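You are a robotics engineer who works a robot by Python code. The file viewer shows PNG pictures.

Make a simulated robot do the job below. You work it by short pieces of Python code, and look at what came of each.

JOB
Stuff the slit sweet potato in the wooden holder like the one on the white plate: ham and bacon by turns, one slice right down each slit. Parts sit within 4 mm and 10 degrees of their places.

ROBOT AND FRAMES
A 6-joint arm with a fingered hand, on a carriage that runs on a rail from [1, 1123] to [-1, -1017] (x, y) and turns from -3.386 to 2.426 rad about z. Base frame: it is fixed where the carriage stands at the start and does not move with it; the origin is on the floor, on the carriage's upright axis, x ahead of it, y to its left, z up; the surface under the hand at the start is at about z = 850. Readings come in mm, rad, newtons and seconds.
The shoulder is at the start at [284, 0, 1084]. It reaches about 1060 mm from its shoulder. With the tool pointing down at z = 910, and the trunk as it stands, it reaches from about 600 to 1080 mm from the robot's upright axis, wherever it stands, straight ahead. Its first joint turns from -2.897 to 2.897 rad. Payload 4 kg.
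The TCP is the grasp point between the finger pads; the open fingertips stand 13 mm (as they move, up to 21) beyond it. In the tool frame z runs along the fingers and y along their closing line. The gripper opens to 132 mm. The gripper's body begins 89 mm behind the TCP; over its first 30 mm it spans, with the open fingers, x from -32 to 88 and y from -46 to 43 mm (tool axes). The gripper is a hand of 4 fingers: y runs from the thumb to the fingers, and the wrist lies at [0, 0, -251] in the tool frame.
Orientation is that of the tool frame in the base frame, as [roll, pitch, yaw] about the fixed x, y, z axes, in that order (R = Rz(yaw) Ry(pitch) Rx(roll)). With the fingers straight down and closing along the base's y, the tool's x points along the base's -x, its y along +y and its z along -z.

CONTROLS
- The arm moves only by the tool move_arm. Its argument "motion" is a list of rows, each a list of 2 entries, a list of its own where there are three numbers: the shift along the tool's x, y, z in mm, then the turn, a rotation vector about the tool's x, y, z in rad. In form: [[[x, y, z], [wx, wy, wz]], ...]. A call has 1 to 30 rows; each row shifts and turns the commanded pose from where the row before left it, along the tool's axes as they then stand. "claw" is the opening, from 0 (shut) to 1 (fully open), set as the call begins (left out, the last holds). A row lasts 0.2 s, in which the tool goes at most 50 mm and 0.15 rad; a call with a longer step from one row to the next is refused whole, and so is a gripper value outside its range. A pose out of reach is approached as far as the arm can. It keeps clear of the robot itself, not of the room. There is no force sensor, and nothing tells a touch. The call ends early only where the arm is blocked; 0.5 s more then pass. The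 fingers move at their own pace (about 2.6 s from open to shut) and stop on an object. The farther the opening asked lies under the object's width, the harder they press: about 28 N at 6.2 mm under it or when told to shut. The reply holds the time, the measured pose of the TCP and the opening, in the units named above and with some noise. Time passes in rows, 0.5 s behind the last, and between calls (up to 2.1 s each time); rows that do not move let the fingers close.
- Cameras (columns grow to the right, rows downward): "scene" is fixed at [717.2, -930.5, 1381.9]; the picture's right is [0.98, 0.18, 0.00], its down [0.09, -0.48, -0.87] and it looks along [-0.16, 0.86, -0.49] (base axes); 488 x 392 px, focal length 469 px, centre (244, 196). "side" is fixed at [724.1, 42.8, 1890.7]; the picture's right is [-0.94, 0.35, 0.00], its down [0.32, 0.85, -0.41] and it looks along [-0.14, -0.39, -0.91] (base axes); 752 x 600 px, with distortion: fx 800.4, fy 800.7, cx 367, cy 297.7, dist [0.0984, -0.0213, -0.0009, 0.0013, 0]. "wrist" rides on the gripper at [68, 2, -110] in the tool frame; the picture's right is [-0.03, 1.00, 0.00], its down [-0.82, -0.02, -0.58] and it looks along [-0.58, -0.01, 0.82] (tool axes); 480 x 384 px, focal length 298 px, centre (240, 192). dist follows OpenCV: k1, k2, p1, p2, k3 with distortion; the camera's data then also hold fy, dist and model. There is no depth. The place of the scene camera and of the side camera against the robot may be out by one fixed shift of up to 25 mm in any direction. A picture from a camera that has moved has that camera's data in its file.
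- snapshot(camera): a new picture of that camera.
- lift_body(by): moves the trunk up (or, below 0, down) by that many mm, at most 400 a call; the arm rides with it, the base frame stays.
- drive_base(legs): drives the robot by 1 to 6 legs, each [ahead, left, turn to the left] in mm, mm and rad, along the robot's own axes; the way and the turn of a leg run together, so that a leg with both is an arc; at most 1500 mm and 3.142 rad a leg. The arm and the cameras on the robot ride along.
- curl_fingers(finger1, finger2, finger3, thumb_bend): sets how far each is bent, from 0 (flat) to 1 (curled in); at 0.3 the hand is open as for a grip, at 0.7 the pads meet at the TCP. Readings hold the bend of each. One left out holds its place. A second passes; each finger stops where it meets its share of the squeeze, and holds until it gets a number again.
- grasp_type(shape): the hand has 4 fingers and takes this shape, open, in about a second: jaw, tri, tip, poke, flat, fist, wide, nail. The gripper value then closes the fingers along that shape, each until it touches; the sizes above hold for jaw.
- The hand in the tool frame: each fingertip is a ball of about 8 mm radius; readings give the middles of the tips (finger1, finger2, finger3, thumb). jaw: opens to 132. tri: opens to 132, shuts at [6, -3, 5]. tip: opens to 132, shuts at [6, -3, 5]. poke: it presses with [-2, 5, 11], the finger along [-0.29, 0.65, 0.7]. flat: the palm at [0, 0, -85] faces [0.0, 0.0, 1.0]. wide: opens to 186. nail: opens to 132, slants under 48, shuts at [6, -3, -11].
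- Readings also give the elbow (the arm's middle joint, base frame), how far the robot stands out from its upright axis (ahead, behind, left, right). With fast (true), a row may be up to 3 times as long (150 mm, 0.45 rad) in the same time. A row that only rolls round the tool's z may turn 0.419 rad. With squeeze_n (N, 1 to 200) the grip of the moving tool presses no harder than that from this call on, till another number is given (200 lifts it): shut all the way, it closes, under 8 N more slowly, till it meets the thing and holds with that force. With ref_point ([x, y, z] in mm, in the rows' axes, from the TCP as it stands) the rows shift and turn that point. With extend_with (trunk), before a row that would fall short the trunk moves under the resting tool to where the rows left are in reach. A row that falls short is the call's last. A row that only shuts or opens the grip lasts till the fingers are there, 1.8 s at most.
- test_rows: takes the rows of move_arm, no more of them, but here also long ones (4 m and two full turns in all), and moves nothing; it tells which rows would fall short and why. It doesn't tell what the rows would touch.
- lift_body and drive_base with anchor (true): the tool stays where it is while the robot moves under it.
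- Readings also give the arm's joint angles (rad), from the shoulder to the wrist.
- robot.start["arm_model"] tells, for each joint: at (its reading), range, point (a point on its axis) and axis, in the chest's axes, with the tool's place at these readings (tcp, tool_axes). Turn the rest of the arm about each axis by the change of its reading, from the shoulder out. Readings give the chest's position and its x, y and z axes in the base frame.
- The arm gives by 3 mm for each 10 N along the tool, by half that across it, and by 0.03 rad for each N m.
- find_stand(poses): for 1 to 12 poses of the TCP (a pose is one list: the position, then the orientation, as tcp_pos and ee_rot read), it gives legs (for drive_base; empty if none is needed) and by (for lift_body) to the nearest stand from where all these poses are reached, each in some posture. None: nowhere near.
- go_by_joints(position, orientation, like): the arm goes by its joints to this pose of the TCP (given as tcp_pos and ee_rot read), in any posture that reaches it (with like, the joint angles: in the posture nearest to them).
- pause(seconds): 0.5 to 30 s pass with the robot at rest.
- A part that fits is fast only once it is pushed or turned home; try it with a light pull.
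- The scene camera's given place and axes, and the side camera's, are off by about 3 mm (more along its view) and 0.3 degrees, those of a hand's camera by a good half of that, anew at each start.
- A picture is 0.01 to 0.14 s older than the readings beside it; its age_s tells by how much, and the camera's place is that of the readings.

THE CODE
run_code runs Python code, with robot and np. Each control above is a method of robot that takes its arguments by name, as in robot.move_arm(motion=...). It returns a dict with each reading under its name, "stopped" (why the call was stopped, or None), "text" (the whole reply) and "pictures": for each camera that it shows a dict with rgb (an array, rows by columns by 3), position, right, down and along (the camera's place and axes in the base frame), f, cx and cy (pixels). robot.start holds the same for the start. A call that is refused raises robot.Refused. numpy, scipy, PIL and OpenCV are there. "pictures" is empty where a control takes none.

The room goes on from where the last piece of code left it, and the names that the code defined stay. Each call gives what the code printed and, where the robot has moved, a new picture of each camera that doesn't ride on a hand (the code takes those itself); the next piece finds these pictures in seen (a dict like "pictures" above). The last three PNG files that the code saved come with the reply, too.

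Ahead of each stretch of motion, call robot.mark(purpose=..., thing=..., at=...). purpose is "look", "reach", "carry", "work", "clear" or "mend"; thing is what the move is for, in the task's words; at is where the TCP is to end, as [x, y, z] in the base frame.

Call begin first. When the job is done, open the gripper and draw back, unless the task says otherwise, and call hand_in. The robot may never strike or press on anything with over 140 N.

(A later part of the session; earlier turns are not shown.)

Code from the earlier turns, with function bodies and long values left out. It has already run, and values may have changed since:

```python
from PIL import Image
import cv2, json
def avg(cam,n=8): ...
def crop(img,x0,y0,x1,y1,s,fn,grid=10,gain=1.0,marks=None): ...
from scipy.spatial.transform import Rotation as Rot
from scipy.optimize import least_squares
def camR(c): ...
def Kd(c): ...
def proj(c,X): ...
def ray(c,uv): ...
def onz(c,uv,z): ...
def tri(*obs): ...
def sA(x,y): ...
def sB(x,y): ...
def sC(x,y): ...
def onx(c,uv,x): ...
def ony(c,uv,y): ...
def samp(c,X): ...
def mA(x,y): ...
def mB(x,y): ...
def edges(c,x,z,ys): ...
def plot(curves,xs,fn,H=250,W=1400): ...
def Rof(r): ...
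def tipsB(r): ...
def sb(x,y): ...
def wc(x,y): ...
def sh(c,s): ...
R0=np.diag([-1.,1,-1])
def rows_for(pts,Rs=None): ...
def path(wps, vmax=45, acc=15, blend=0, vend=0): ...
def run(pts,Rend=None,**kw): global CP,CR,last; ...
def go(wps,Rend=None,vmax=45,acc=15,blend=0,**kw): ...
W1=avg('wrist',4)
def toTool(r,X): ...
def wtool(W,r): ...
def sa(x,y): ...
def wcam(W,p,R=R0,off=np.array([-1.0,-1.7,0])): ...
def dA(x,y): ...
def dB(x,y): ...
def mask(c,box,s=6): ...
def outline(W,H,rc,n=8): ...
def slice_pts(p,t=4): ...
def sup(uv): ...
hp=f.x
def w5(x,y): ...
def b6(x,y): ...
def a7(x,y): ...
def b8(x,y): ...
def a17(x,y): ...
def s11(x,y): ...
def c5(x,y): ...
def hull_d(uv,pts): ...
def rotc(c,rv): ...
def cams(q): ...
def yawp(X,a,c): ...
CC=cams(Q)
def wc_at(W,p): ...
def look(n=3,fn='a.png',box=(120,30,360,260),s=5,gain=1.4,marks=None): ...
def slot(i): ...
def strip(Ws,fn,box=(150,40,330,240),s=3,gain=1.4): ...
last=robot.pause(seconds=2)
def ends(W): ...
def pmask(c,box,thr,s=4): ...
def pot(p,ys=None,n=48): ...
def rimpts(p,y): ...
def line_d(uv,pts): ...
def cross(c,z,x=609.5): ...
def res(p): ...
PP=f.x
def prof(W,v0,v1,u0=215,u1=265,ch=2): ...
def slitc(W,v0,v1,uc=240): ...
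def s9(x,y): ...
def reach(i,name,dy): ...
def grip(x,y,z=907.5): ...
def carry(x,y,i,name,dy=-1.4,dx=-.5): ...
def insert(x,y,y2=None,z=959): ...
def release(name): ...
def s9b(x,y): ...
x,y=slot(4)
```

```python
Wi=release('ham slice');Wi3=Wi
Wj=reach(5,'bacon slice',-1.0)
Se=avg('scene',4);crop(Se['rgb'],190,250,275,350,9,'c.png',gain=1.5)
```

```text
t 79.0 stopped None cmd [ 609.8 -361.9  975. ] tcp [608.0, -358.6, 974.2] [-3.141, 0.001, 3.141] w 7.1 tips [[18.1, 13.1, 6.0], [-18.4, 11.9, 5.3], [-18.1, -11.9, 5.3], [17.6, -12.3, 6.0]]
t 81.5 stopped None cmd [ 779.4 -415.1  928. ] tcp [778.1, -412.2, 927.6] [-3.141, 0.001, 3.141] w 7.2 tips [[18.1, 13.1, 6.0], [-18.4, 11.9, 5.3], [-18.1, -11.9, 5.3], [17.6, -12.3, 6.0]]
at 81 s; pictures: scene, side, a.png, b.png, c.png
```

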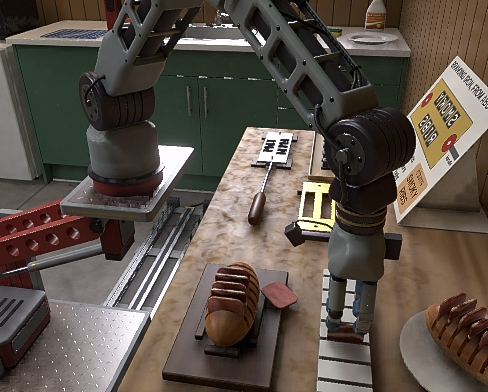

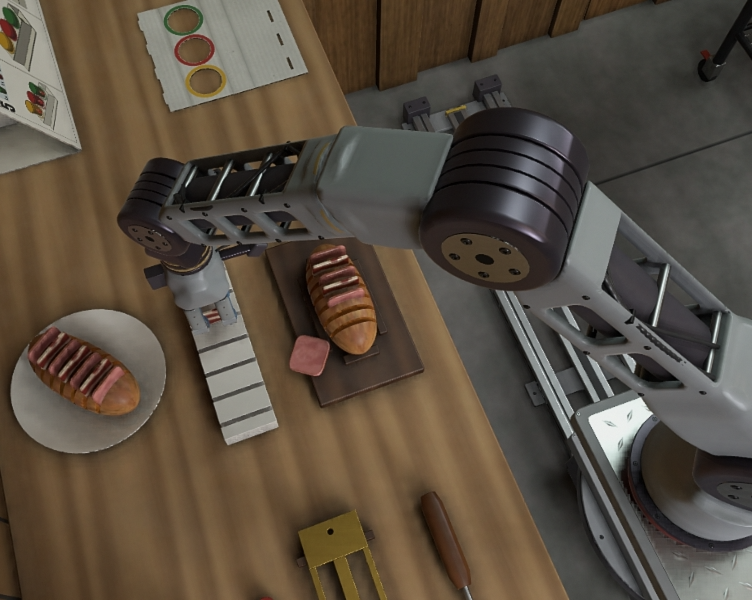

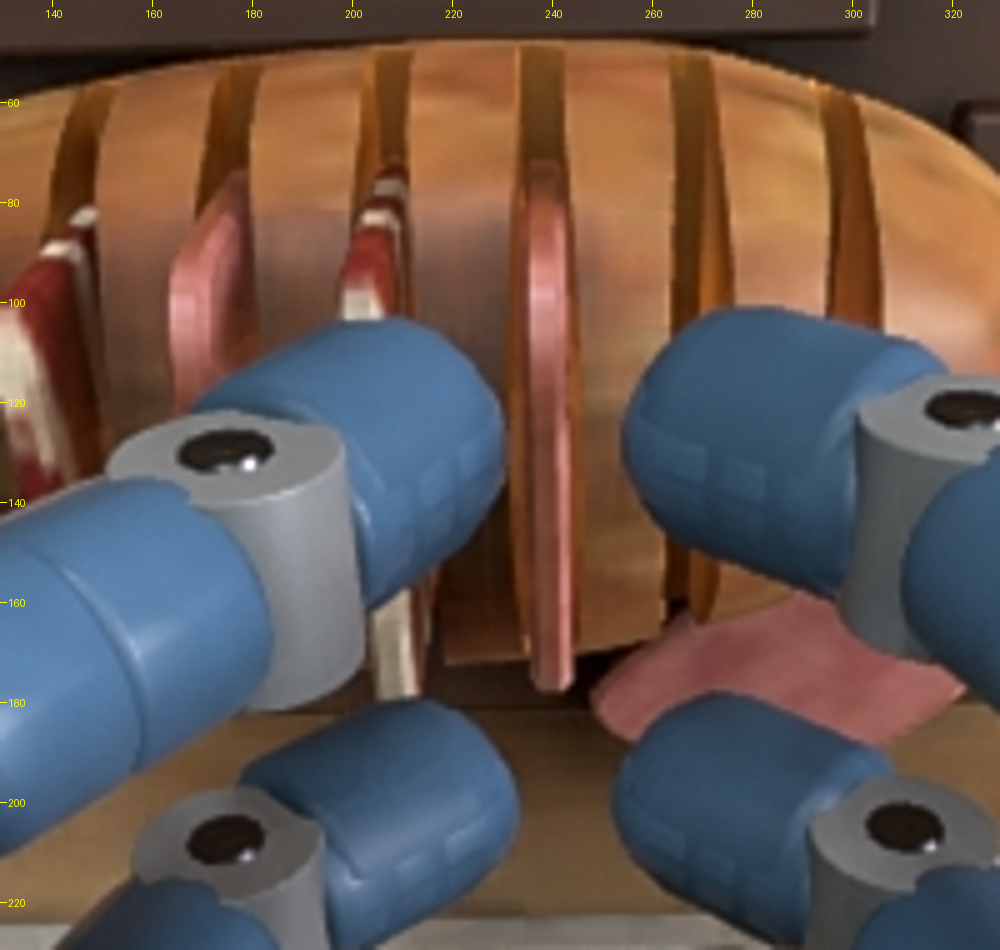

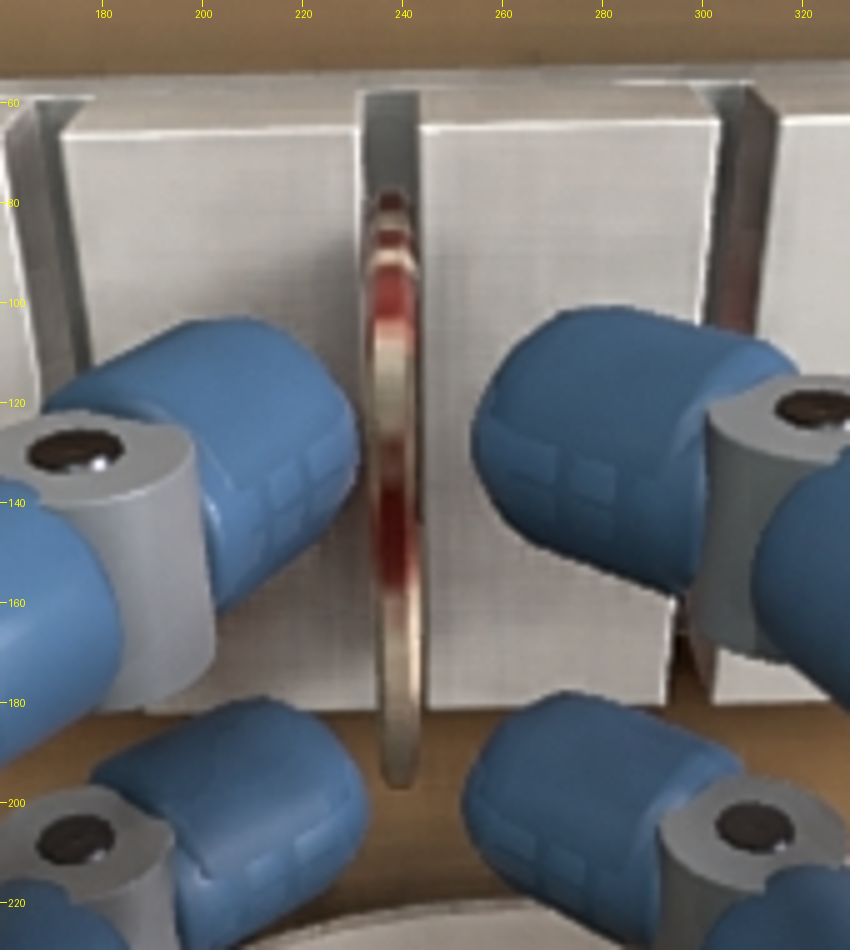

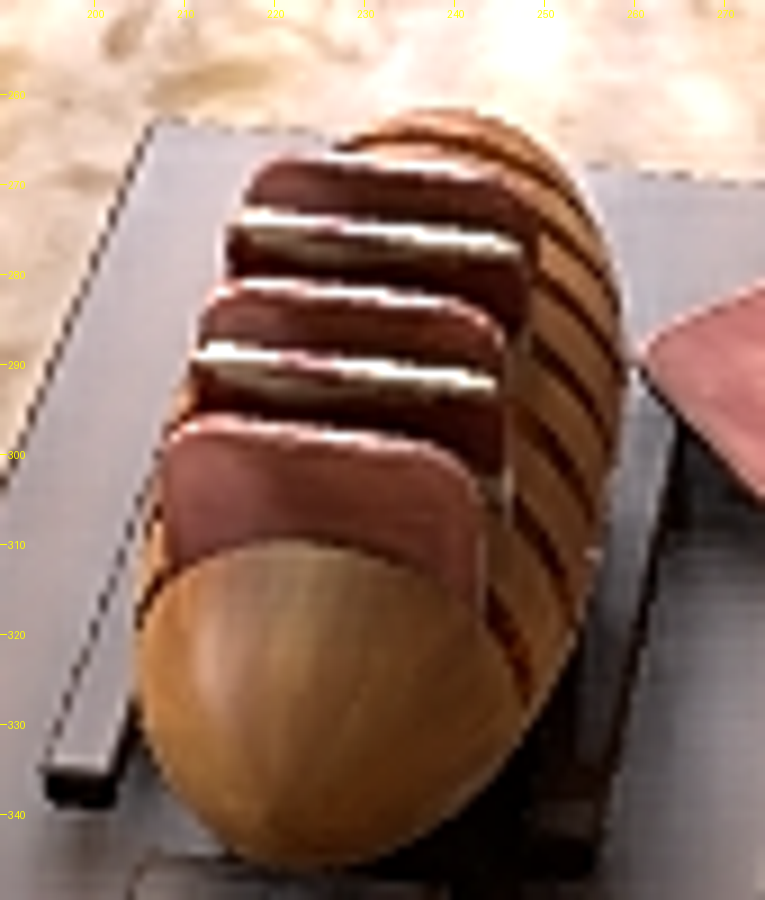

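```python
print('ham3 top',ony(CC['S'],s9b(380,153),-358.5),'sides',ony(CC['S'],s9b(243,200),-362.5),ony(CC['S'],s9b(543,235),-359))
x,y=slot(5)
Wb=grip(x+.6,y-2.6,907.8)
```

```text
ham3 top [ 605.  -358.5  945.6] sides [ 581.9 -362.5  935.6] [ 633.1 -359.   932.3]
t 82.8 stopped None cmd [ 780.  -416.7  908.6] tcp [779.6, -415.2, 908.6] [-3.141, 0.001, 3.141] w 7.2 tips [[18.1, 13.1, 6.0], [-18.4, 11.9, 5.3], [-18.1, -11.9, 5.3], [17.6, -12.3, 6.0]]
t 83.9 stopped None cmd [ 780.  -416.7  907.8] tcp [779.7, -415.4, 907.4] [-3.141, 0.001, 3.141] w 0.1 tips [[18.8, 9.2, 5.4], [-17.9, 7.5, 5.0], [-18.8, -7.5, 5.3], [18.6, -6.9, 6.6]]
at 84 s; pictures: scene, side, a.png
```

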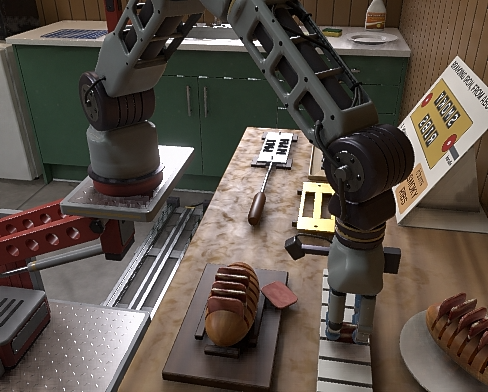

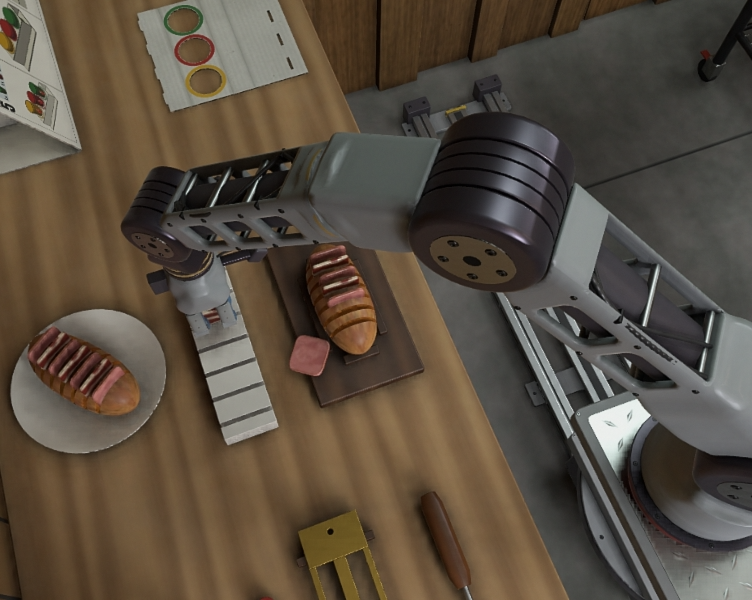

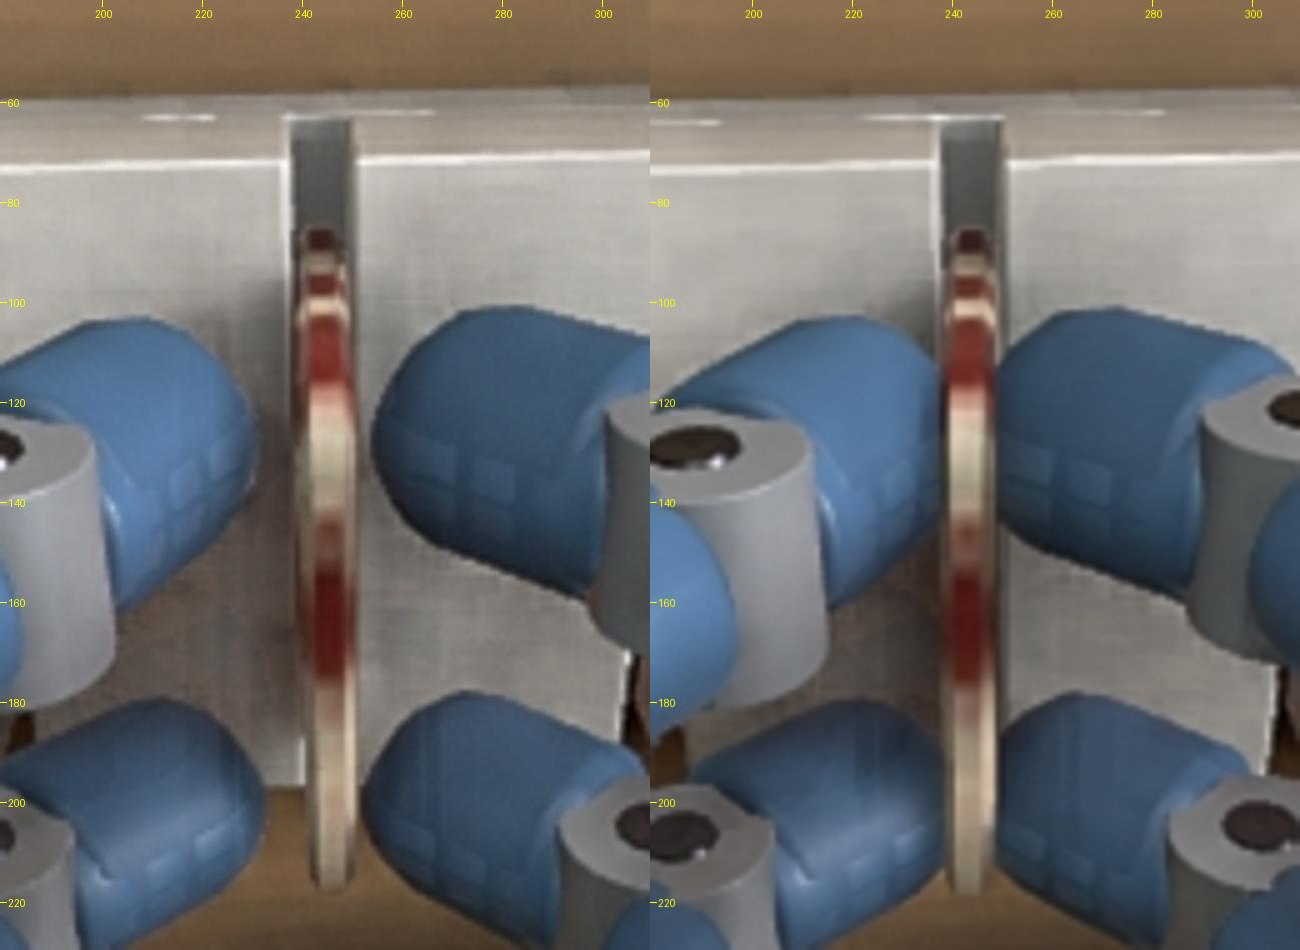

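```python
We=carry(x+.4,y-1.5,2,'bacon slice',dy=-2.0,dx=1.4)
```

```text
t 88.0 stopped None cmd [ 611.1 -345.5  983. ] tcp [609.4, -344.3, 983.6] [-3.141, 0.001, 3.141] w 0.1 tips [[18.8, 9.2, 5.4], [-17.9, 7.5, 5.0], [-18.8, -7.5, 5.3], [18.6, -6.9, 6.6]]
[(np.float64(237.2), np.float64(245.4), np.float64(241.3)), (np.float64(236.5), np.float64(246.3), np.float64(241.4)), (np.float64(235.7), np.float64(247.0), np.float64(241.3))]
at 88 s; pictures: scene, side, a.png
```

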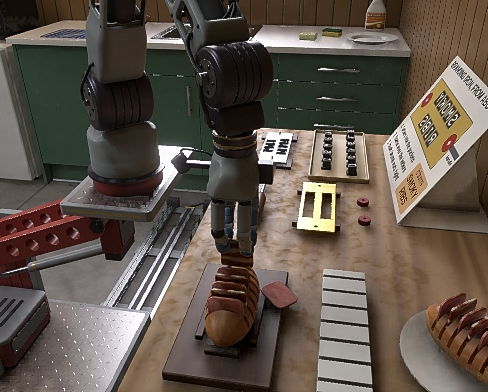

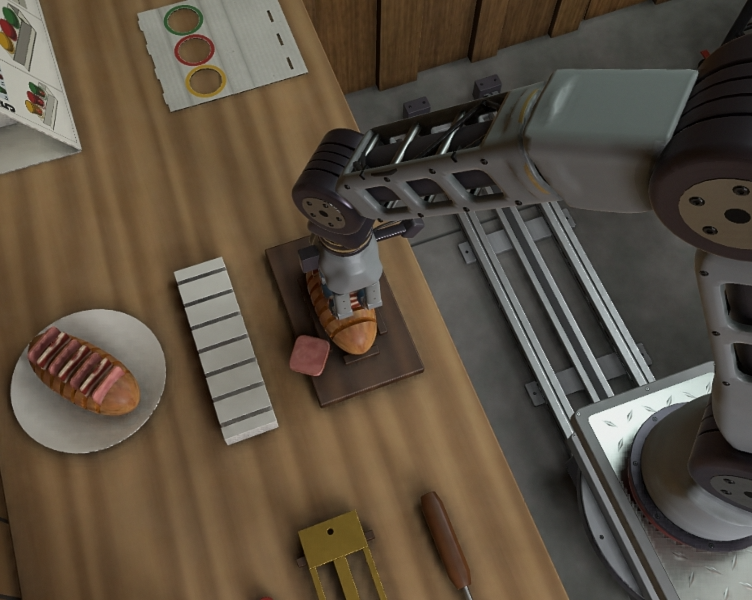

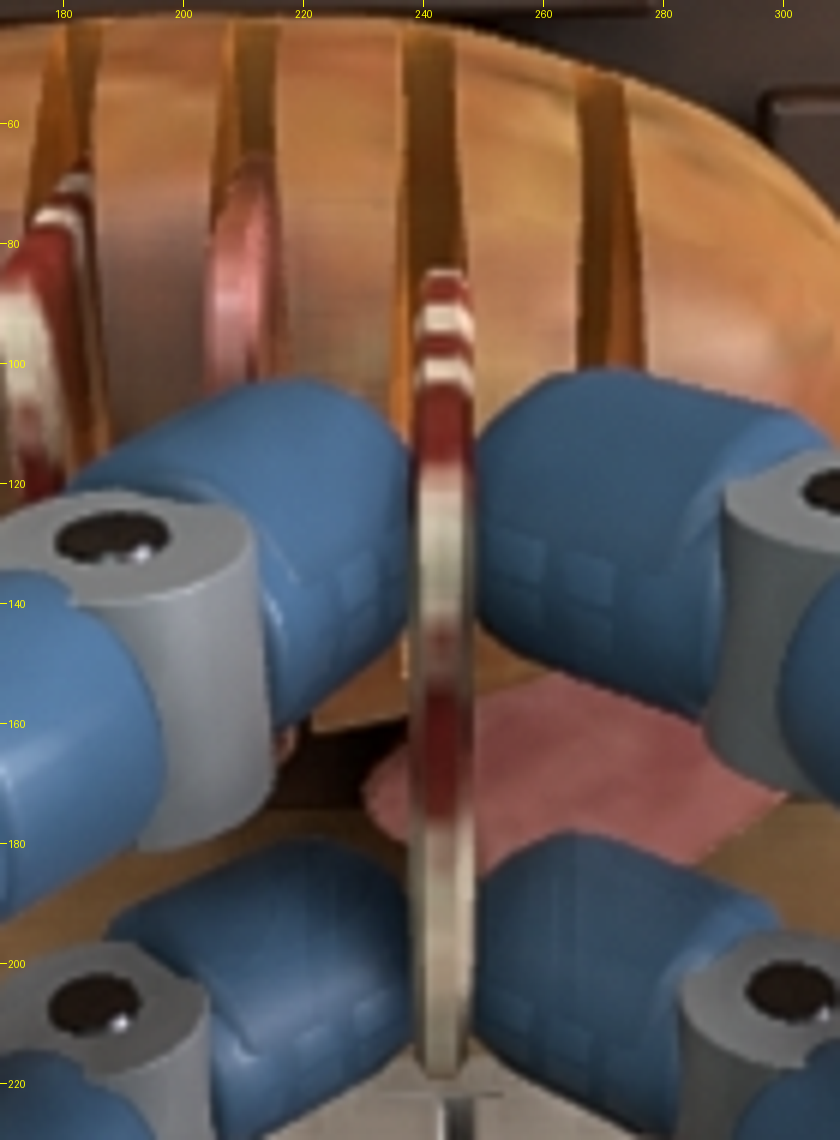

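```python
Wf=insert(611.2,-346.2,-345.6,958.5)
```

```text
t 89.9 stopped None cmd [ 611.2 -345.6  958.5] tcp [609.7, -343.6, 959.8] [-3.141, 0.001, 3.141] w 0.1 tips [[17.8, 9.2, 6.7], [-17.9, 7.5, 5.0], [-18.8, -7.5, 5.3], [18.6, -6.9, 6.6]]
[(np.float64(235.0), np.float64(244.8), np.float64(239.9)), (np.float64(234.9), np.float64(245.2), np.float64(240.0)), (np.float64(234.6), np.float64(245.3), np.float64(239.9))]
at 90 s; pictures: scene, side, a.png
```

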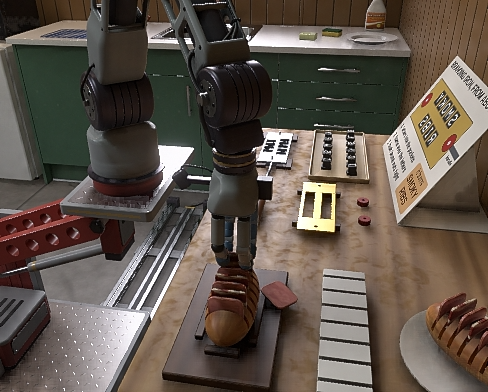

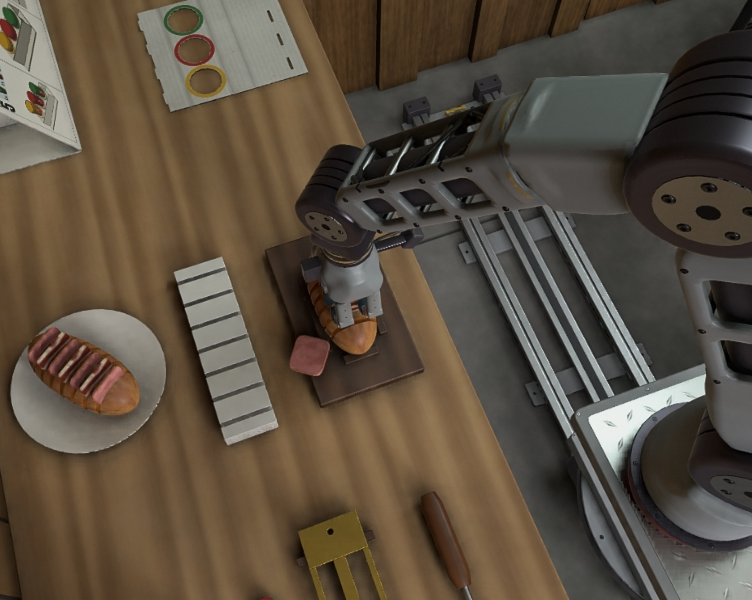

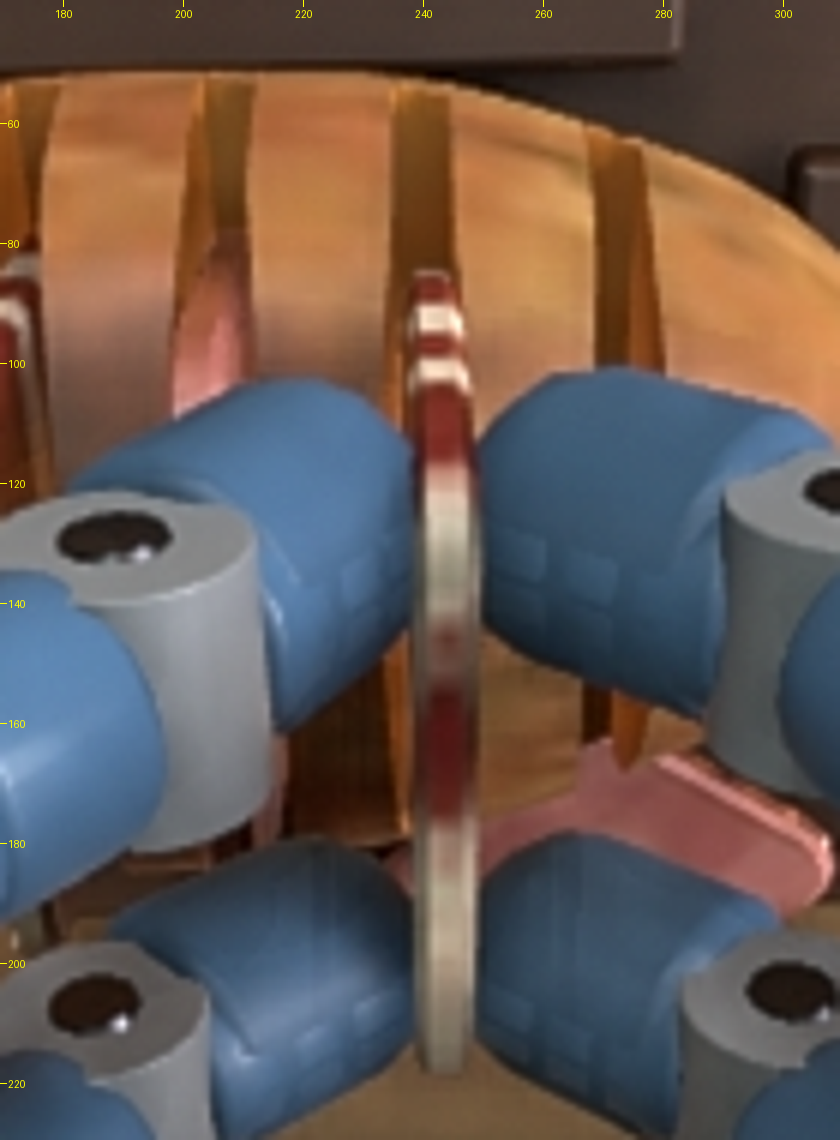

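```python
Wi=release('bacon slice');Wi2=Wi;ri2=last
print(last['text'])
Se=avg('scene',6);crop(Se['rgb'],190,240,310,350,9,'c.png',gain=1.5)
```

```text
t 92.0 stopped None cmd [ 611.2 -345.6  975. ] tcp [609.9, -344.2, 974.0] [-3.141, 0.001, 3.141] w 9.9 tips [[17.9, 11.9, 4.7], [-17.8, 13.2, 6.1], [-17.6, -13.1, 6.7], [18.2, -13.1, 4.8]]
time: 92.0
tcp_pos: [609.9, -344.2, 974.0]
ee_rot: [-3.141, 0.001, 3.141]
gripper_width: 9.9
shape: jaw
bend: [0.67, 0.67, 0.67, 0.67]
fingertips: [[17.9, 11.9, 4.7], [-17.8, 13.2, 6.1], [-17.6, -13.1, 6.7], [18.2, -13.1, 4.8]]
joint angles: [0.812, 0.354, 0.0, 2.019, 0.0, 0.768, -2.382]
elbow: [411.7, -133.1, 1466.0]
joints allow a turn about the tool's z of: [5.411, -0.524]
trunk travel left (down, up): [-400.0, 228.0]
robot x, y, heading: [-1.9, -2.1, 0.001]
stands out: [673.0, 300.0, 1353.0, 1248.0]
chest position: [284.0, -0.4, 1084.1]
chest axes: [[1.0, 0.0, 0.0], [0.0, 1.0, 0.0], [0.0, 0.0, 1.0]]
at 92 s; pictures: scene, side, a.png, c.png
```

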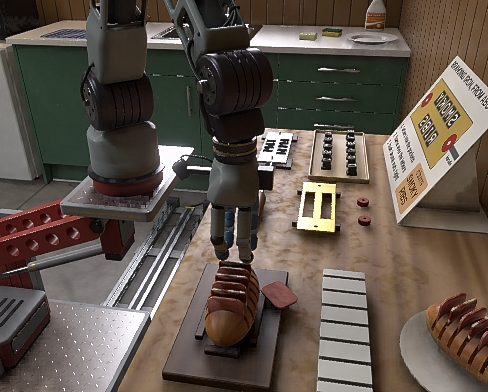

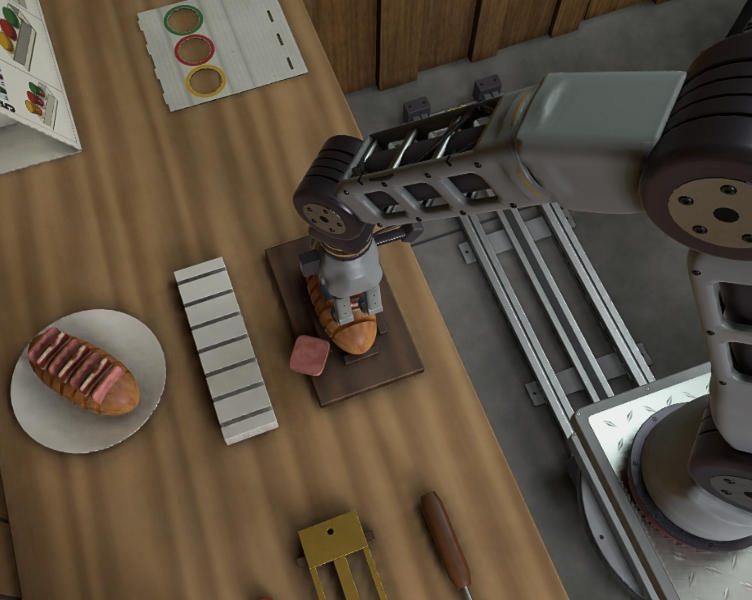

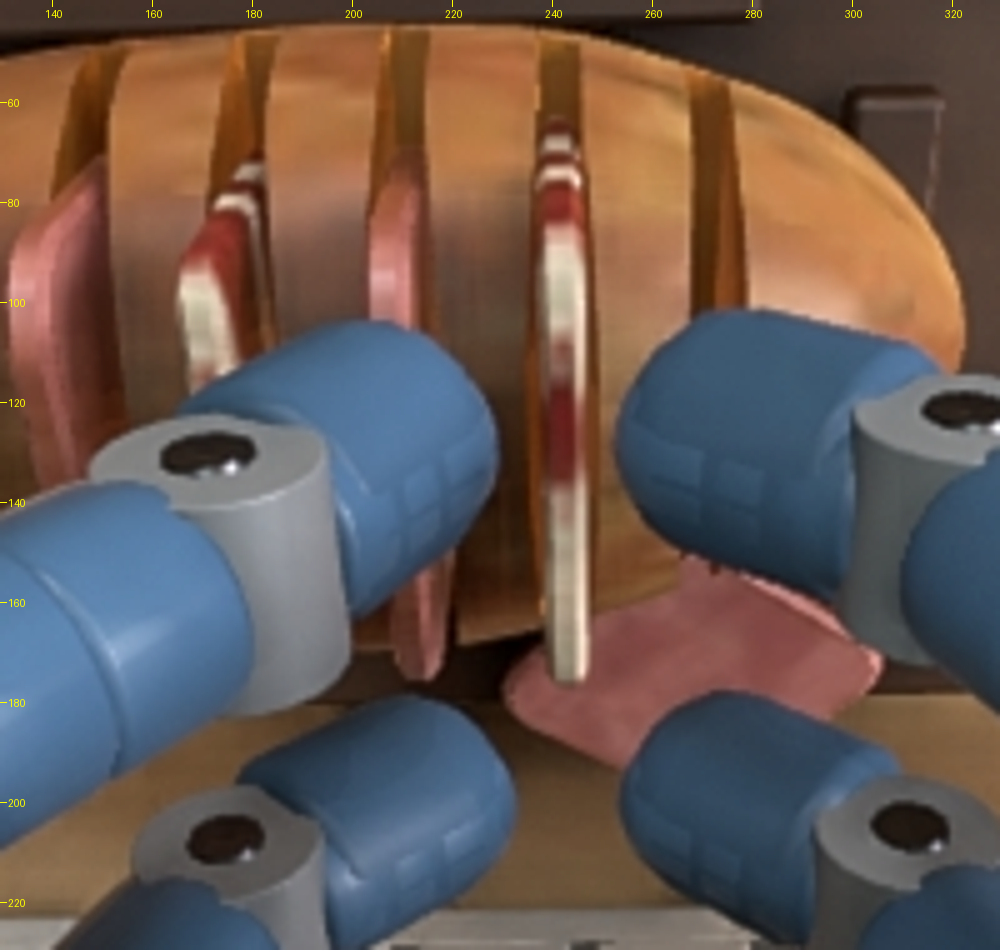

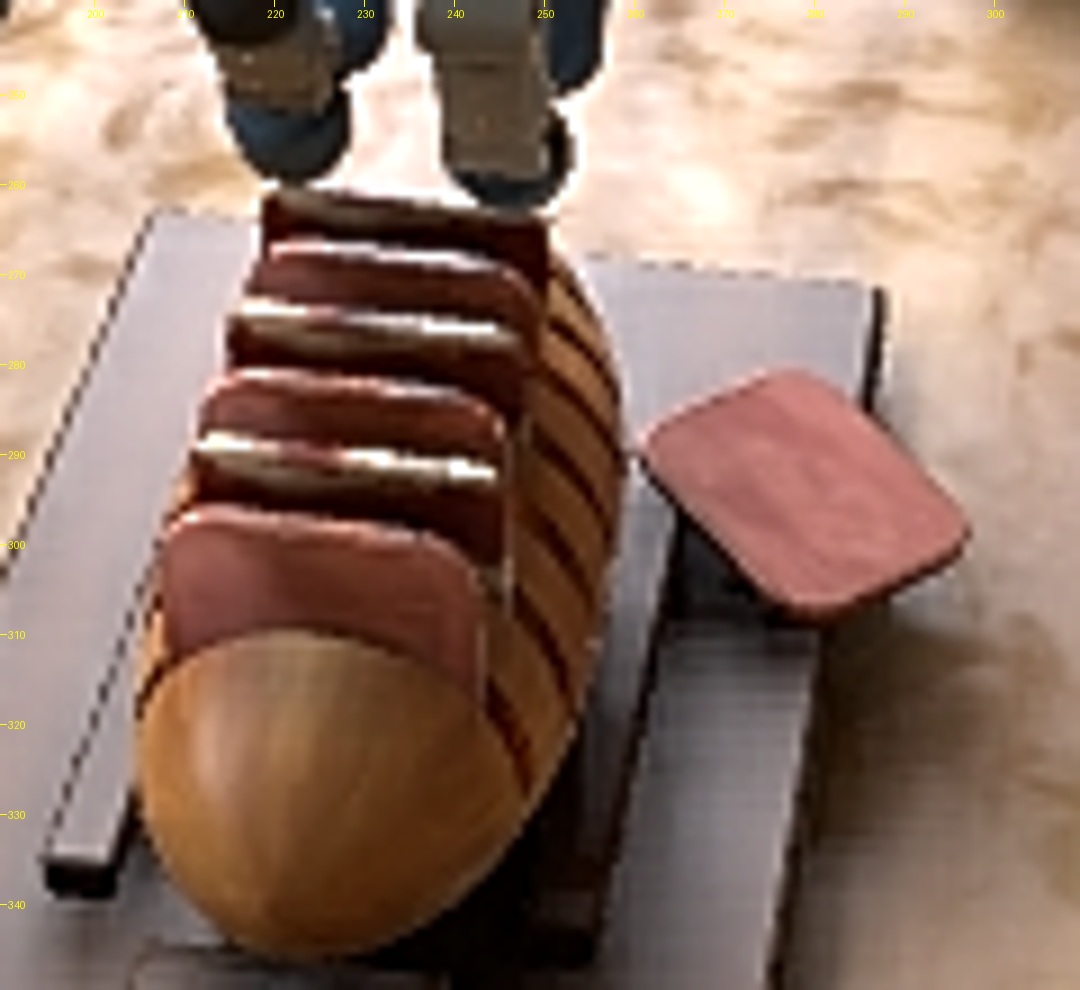

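```python
De=avg('side',6)
def mask2(c,box,s=6):
    x0,y0,x1,y1=box
    a=cv2.resize(c['fl'][y0:y1,x0:x1].astype(np.float32),None,fx=s,fy=s,interpolation=cv2.INTER_CUBIC)
    m=((a[...,0]-a[...,1])/(a[...,0]+20)>.22)&((a[...,1]-a[...,2])/(a[...,0]+20)<.14)&(a[...,0]>45)
    m=cv2.morphologyEx(m.astype(np.uint8),cv2.MORPH_OPEN,np.ones((7,7)))
    cs=max(cv2.findContours(m,cv2.RETR_EXTERNAL,cv2.CHAIN_APPROX_NONE)[0],key=cv2.contourArea).reshape(-1,2)
    return (cs+.5)/s-.5+[x0,y0]
cS=mask2(Se,(255,275,302,312));cD=mask2(De,(283,328,334,380))
def w5b(x,y): return (130+x/5-.5,40+y/5-.5)
wpts=[w5b(*p) for p in [(503,688),(515,660),(540,640),(515,715),(570,742),(620,765),(882,660),(870,683),(835,715),(850,628),(780,590)]]
# locate the wrist camera from the holder's block and slits
C2=wc_at(Wi2,[610.2,-344.5,974.6])
def res(p): 
    X=slice_pts(p)
    return np.r_[(sup(proj(CC['S'],X))-sup(cS))/1.5,(sup(proj(CC['D'],X))-sup(cD))/1.5,hull_d(proj(C2,X),wpts)/1.5]
f=least_squares(res,hp+[10,14.5,3.5,0,0,0,0,0,0],jac=lambda v:np.stack([(res(v+e*h)-res(v-e*h))/(2*h) for e,h in zip(np.eye(9),[.05]*3+[.002]*3+[.05]*3)],1),x_scale='jac');HP=f.x
print(np.round(HP,2).tolist(),np.abs(f.fun).mean(),np.round(f.fun[-11:],1));RH=Rot.from_rotvec(HP[3:6]).as_matrix();print(np.round(RH,3).tolist())
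crop(Wi2['rgb'],200,120,340,220,8,'a.png',gain=1.5,marks=proj(C2,slice_pts(HP)))
WTc=wc_at(W1,[0,0,0]);
def jt(uv,x): return R0.T@onx(WTc,uv,-x)
print('open132',[jt(wc(*p),27) for p in [(1363,382),(91,411),(1435,530)]],[jt(wc(*p),-9) for p in [(1250,641),(216,661)]])
print('open22',[jt(wc(*p),27) for p in [(1026,367),(467,395),(1264,501)]],[jt(wc(*p),-9) for p in [(977,618),(481,627),(1073,783),(340,795)]])
# textures
crop(De['rgb'],280,325,340,385,14,'b.png',gain=1.5)
im=W1['fl'][60:155,40:100];g=im[...,1]/im[...,0];g=g-cv2.GaussianBlur(g,(0,0),8)
im2=De['fl'][330:380,285:333];g2=im2[...,1]/im2[...,0]
Image.fromarray(np.hstack([cv2.resize(np.clip((im[...,1]/im[...,0]-.5)*1200,0,255).astype(np.uint8),(480,760),interpolation=cv2.INTER_CUBIC),cv2.resize(np.clip((g2-.5)*1200,0,255).astype(np.uint8),(730,760),interpolation=cv2.INTER_CUBIC)])).save('c.png')
```

```text
[675.74, -322.94, 871.61, 0.1, 0.34, 0.89, 51.52, 48.89, 9.64] 0.2583022038291652 [-0.4 -0.4 -0.1  0.5  0.6  0.3 -0.   0.5 -0.1  1.3  1.3]
[[0.583, -0.744, 0.326], [0.774, 0.631, 0.056], [-0.247, 0.22, 0.944]]
open132 [array([ 27. ,  70.2, -17.9]), array([ 27. , -70.1, -18.2]), array([ 27. ,  58.5, -48. ])] [array([ -9. ,  69. , -18.5]), array([ -9. , -68.6, -18.7])]
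open22 [array([ 27. ,  35.2, -11.5]), array([ 27. , -28.7, -16.1]), array([ 27. ,  47.1, -42.8])] [array([ -9. ,  34.5, -12.4]), array([ -9. , -34.3, -12.4]), array([ -9. ,  38. , -42.4]), array([ -9. , -43.6, -42.4])]
at 92 s; pictures: a.png, b.png, c.png
```

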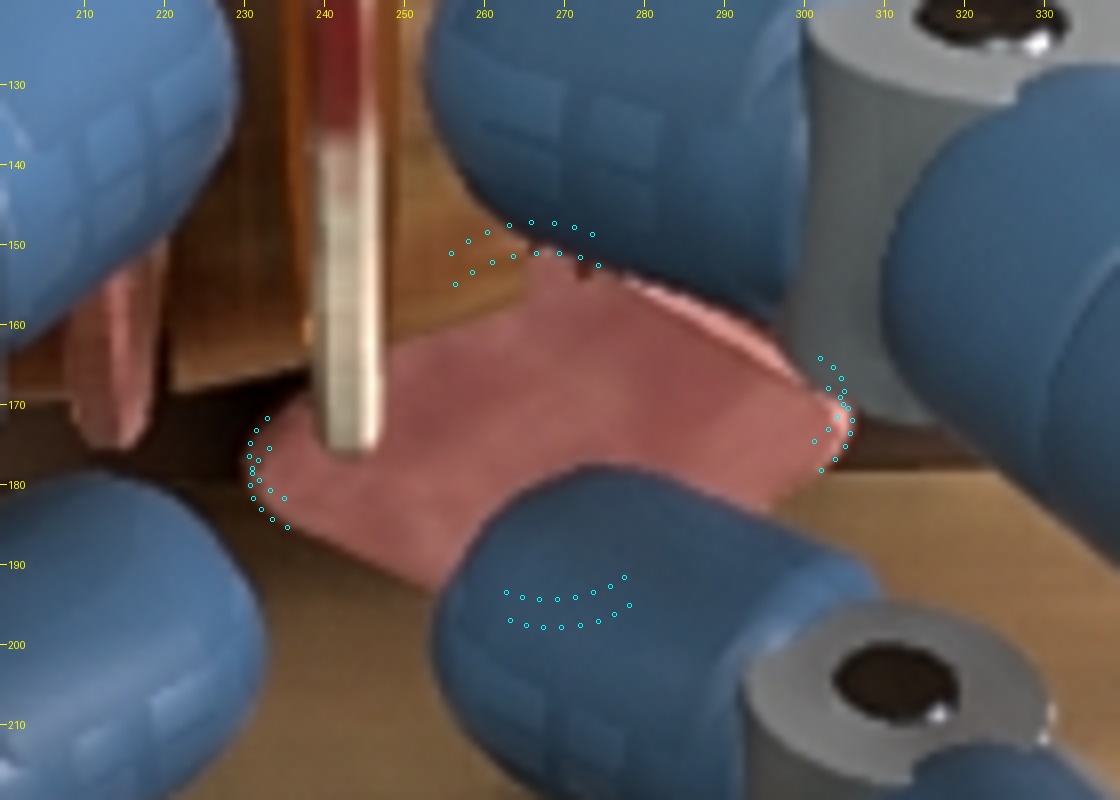

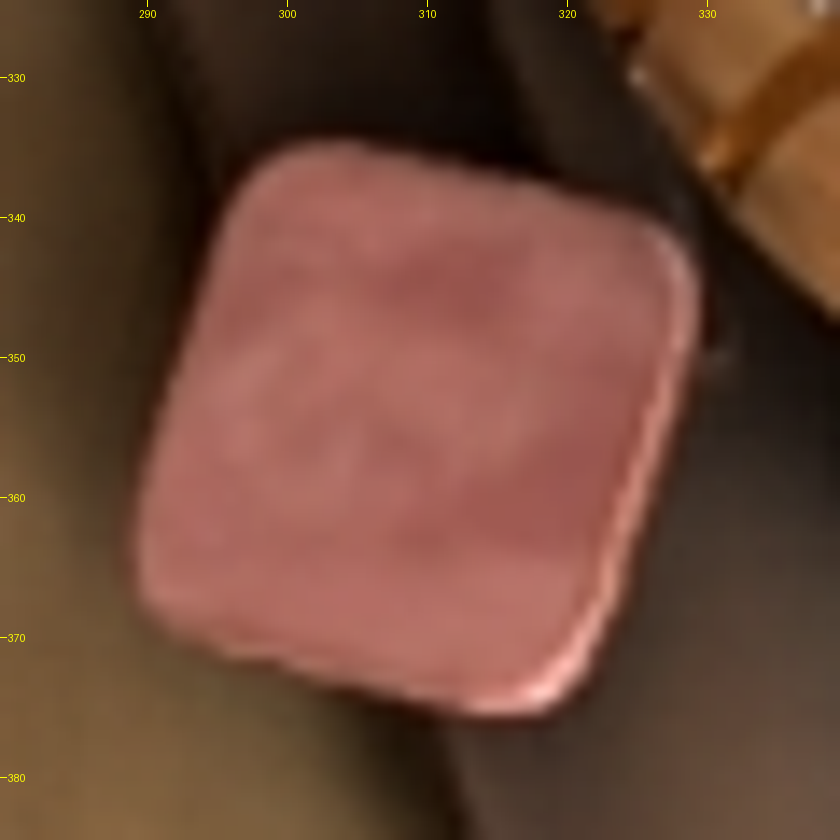

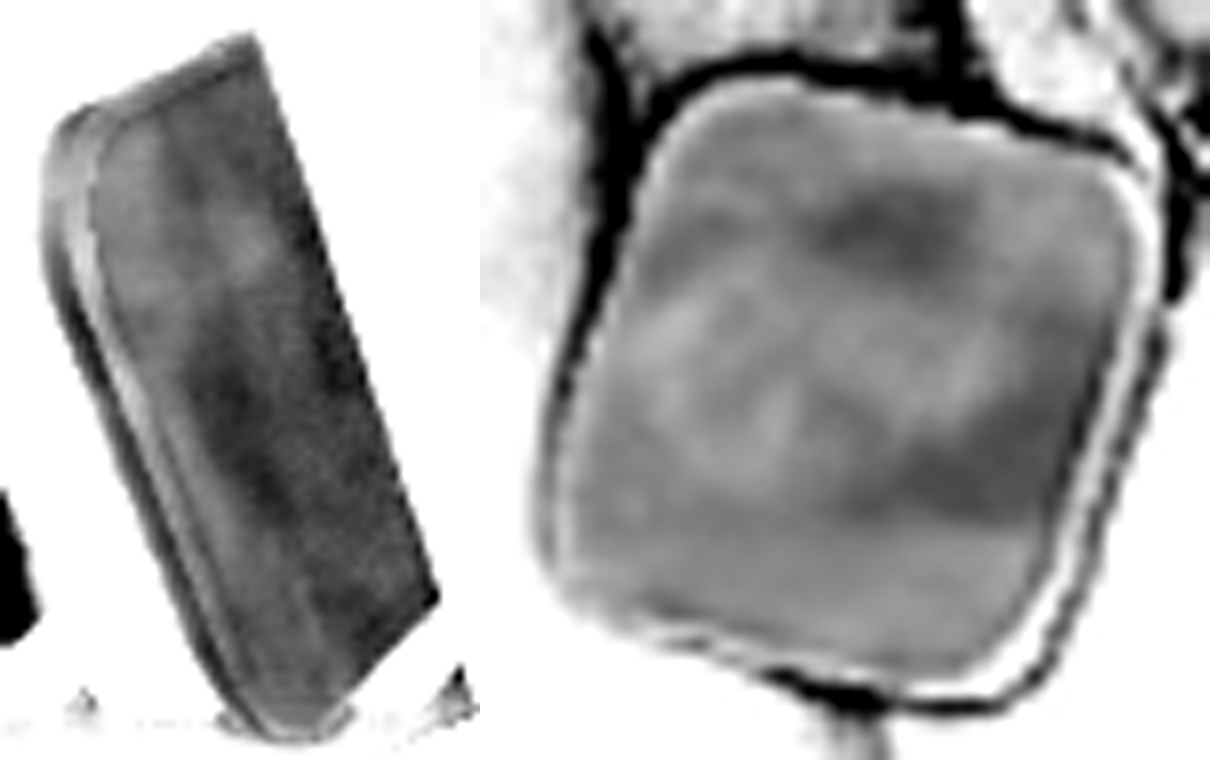

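```python
from scipy.spatial import cKDTree
PT=pot(PP,np.sin(np.linspace(-np.pi/2,np.pi/2,260))*PP[4],260);PT=PT[PT[:,2]>866];KD=cKDTree(PT)
def sd_pot(X):
    d,_=KD.query(X);Y=X-PP[:3];k=np.clip(1-np.abs(Y[:,1]/PP[4])**PP[8],0,None)
    ins=(Y[:,0]/PP[3])**2+(Y[:,2]/PP[5])**2<k
    return np.where(ins,-d,d)
def sd_box(X,lo,hi):
    lo,hi=np.array(lo,float),np.array(hi,float);q=np.abs(X-(lo+hi)/2)-(hi-lo)/2
    return np.linalg.norm(np.maximum(q,0),axis=1)+np.minimum(q.max(1),0)
OB={'pot':sd_pot,'board':lambda X:sd_box(X,[535.2,-501.2,854],[683.5,-253.9,865.9]),'rail':lambda X:sd_box(X,[645,-436.9,860],[655,-318.1,874.2]),
 'block':lambda X:sd_box(X,[585,-299,860],[634,-289,874.2]),'table':lambda X:X[:,2]-854,'rack':lambda X:sd_box(X,[745,-506,854],[814.3,-250,879.2]),
 'slices':lambda X:sd_box(X,[582,-431,900],[636,-341.5,945.5])}
def finger(h,sx,sy):
    an=np.radians(np.interp(h,[8,19,74],[48,41,-11.5]));tip=np.array([h,5.]);j1=tip+23.2*np.array([np.sin(an),-np.cos(an)]);j2=np.array([np.interp(h,[8,19,74],[43,47,58.5]),np.interp(h,[19,74],[-42.6,-48])]);j3=np.array([33,-89])
    o=[]
    for a,b,r0,r1 in[(tip,j1,8,9.5),(j1,j2,9.5,10.5),(j2,j3,11,11)]:
        for t in np.linspace(0,1,7): p=a+(b-a)*t;o.append([sx*18,sy*p[0],p[1],r0+(r1-r0)*t])
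    return np.array(o)
FN={'f1':(1,1),'f2':(-1,1),'f3':(-1,-1),'th':(1,-1)}
def clear(p,R,h,pr=True):
    out={}
    for n,(sx,sy) in FN.items():
        F=finger(h if np.isscalar(h) else h[n],sx,sy);X=p+F[:,:3]@R.T
        d={k:round(float((f(X)-F[:,3]).min()),1) for k,f in OB.items()};out[n]=d
        if pr: print(n,'tip',X[0],'in slice',(X[0]-HP[:3])@RH,{k:v for k,v in d.items() if v<6})
    return out
a_,b_,n_=RH.T
Rg=np.c_[-a_,b_,-n_]
for off in (0,3):
  for h in (32,35):
    print(off,h);clear(HP[:3]+5*n_+off*a_,Rg,h)
```

```text
0 32
f1 tip [ 641.4 -316.7  883.1] in slice [-18.  32.  -0.] {'pot': -4.2, 'rail': 1.7}
f2 tip [ 662.4 -288.8  874.2] in slice [18. 32.  0.] {'board': 0.3}
f3 tip [ 710.  -329.2  860.1] in slice [ 18. -32.  -0.] {'table': -1.9}
th tip [ 689.1 -357.1  869. ] in slice [-18. -32.  -0.] {'board': -1.6}
0 35
f1 tip [ 639.2 -314.8  883.8] in slice [-18.  35.  -0.] {'pot': -5.1, 'rail': 3.7}
f2 tip [ 660.2 -286.9  874.9] in slice [18. 35. -0.] {'board': 1.0}
f3 tip [ 712.3 -331.1  859.4] in slice [ 18. -35.  -0.] {'table': -2.6, 'rack': 5.5}
th tip [ 691.3 -358.9  868.4] in slice [-18. -35.  -0.] {'board': 0.2}
3 32
f1 tip [ 643.2 -314.4  882.4] in slice [-15.  32.  -0.] {'pot': -1.5, 'rail': 1.2}
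f2 tip [ 664.2 -286.5  873.5] in slice [21. 32.  0.] {'board': -0.4}
f3 tip [ 711.8 -326.9  859.4] in slice [ 21. -32.  -0.] {'table': -2.6, 'rack': 4.8}
th tip [ 690.8 -354.7  868.3] in slice [-15. -32.  -0.] {'board': -0.3}
3 35
f1 tip [ 641.  -312.5  883. ] in slice [-15.  35.  -0.] {'pot': -2.4, 'rail': 3.2}
f2 tip [ 661.9 -284.6  874.1] in slice [21. 35. -0.] {'board': 0.2}
f3 tip [ 714.  -328.7  858.7] in slice [ 21. -35.  -0.] {'table': -3.3, 'rack': 3.6}
th tip [ 693.1 -356.6  867.6] in slice [-15. -35.  -0.] {'board': 1.7, 'table': 5.6}
at 92 s; pictures: none, as the robot has not moved
```

```python
from scipy.optimize import minimize
def sd_slice2(q,W=51.3,H=49.3,rc=10):
    d=np.abs(q[:2])-[W/2-rc,H/2-rc];return np.linalg.norm(np.maximum(d,0))+min(d.max(),0)-rc
def pose(v,Rb): 
    R=Rb@Rot.from_rotvec(v[3:6]).as_matrix();return HP[:3]+RH@v[:3]-R@[0,0,5],R
def metrics(v,Rb):
    p,R=pose(v,Rb);h=v[6];m=[];gaps=[];dl=[]
    for n,(sx,sy) in FN.items():
        for hh in (h,min(h,31.5) if Rb is Rg else min(h,28)):
            F=finger(hh,sx,sy);X=p+F[:,:3]@R.T;m.append(min((f(X)-F[:,3]).min() for k,f in OB.items()))
            q=(X[0]-HP[:3])@RH
            if hh==h: gaps.append(sd_slice2(q)-8)
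        dl.append(q[2])
    return np.array(m),np.array(gaps),np.array(dl)
def cost(v,Rb):
    m,g,d=metrics(v,Rb)
    return (np.maximum(1.5-m,0)**2).sum()+(np.maximum(2.5-g,0)**2).sum()+.15*(d**2).sum()+.02*v[0]**2+.1*v[1]**2+15*v[5]**2
Rv=np.c_[-(a_-b_)/2**.5,(a_+b_)/2**.5,-n_]
for Rb,v0 in((Rg,[3,0,1,0,0,0,35]),(Rv,[0,0,1,0,0,0,33])):
    sc=np.array([1,1,1,.03,.03,.03,1]);f=minimize(lambda u:cost(u*sc,Rb),np.array(v0)/sc,method='BFGS',options=dict(eps=.05,maxiter=60));v=f.x*sc
    print(np.round(v,3).tolist(),f.fun,metrics(v,Rb));clear(*pose(v,Rb),v[6])
    if Rb is Rg: vg=v
    else: vv=v
pg,Rgg=pose(vg,Rg)
eul=lambda R:Rot.from_matrix(R).as_euler('xyz').tolist()
Rh_=np.c_[[0,0,1],[-1,0,0],[0,-1,0]].astype(float);print(np.linalg.det(Rh_))
print(robot.find_stand(poses=[pg.tolist()+eul(Rgg)])['text'])
print(robot.find_stand(poses=[pg.tolist()+eul(Rgg),[609.7,-321.5,940]+eul(Rh_),[609.7,-321.5,980]+eul(Rh_)])['text'])
```

```text
[5.487, -0.902, 2.631, 0.027, -0.073, 0.052, 35.079] 7.44816082847858 (array([1.1, 1.8, 1.7, 1. , 0.7, 1.4, 3.3, 1.1]), array([2.4, 2.9, 5. , 2.4]), array([0.5, 3.2, 4.7, 2.1]))
f1 tip [ 643.6 -309.   882.3] in slice [-10.6  35.    0.4] {'pot': 1.1, 'rail': 4.3}
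f2 tip [ 666.8 -282.3  875.6] in slice [25.3 33.2  3.1] {'board': 1.7}
f3 tip [ 717.3 -329.2  862.7] in slice [ 21.6 -36.8   4.8] {'table': 0.7, 'rack': 4.9}
th tip [ 694.2 -356.   869.5] in slice [-14.3 -35.    2.2] {'board': 3.3}
[2.505, -1.835, 0.139, -0.0, 0.002, 0.042, 35.919] 0.5287564159619248 (array([1.6, 1.9, 1.4, 1.8, 3.9, 3.7, 2. , 1.4]), array([3.1, 7.5, 6.7, 2.5]), array([0.2, 0.1, 0.1, 0.2]))
f1 tip [ 659.  -287.4  875.5] in slice [16.8 35.7  0.2] {'board': 1.6}
f2 tip [ 692.9 -285.3  863.6] in slice [41.1  9.2  0.1] {'board': 1.4, 'table': 1.6}
f3 tip [ 698.2 -356.9  865.9] in slice [-11.8 -39.4   0.1] {'table': 3.9}
th tip [ 664.3 -359.   877.9] in slice [-36.1 -12.9   0.2] {'board': 4.0, 'rail': 2.0}
1.0
legs: []
by: 0.0
solution.py:74: UserWarning: Gimbal lock detected. Setting third angle to zero since it is not possible to uniquely determine all angles.
legs: []
by: 0.0
at 92 s; pictures: scene, side
```

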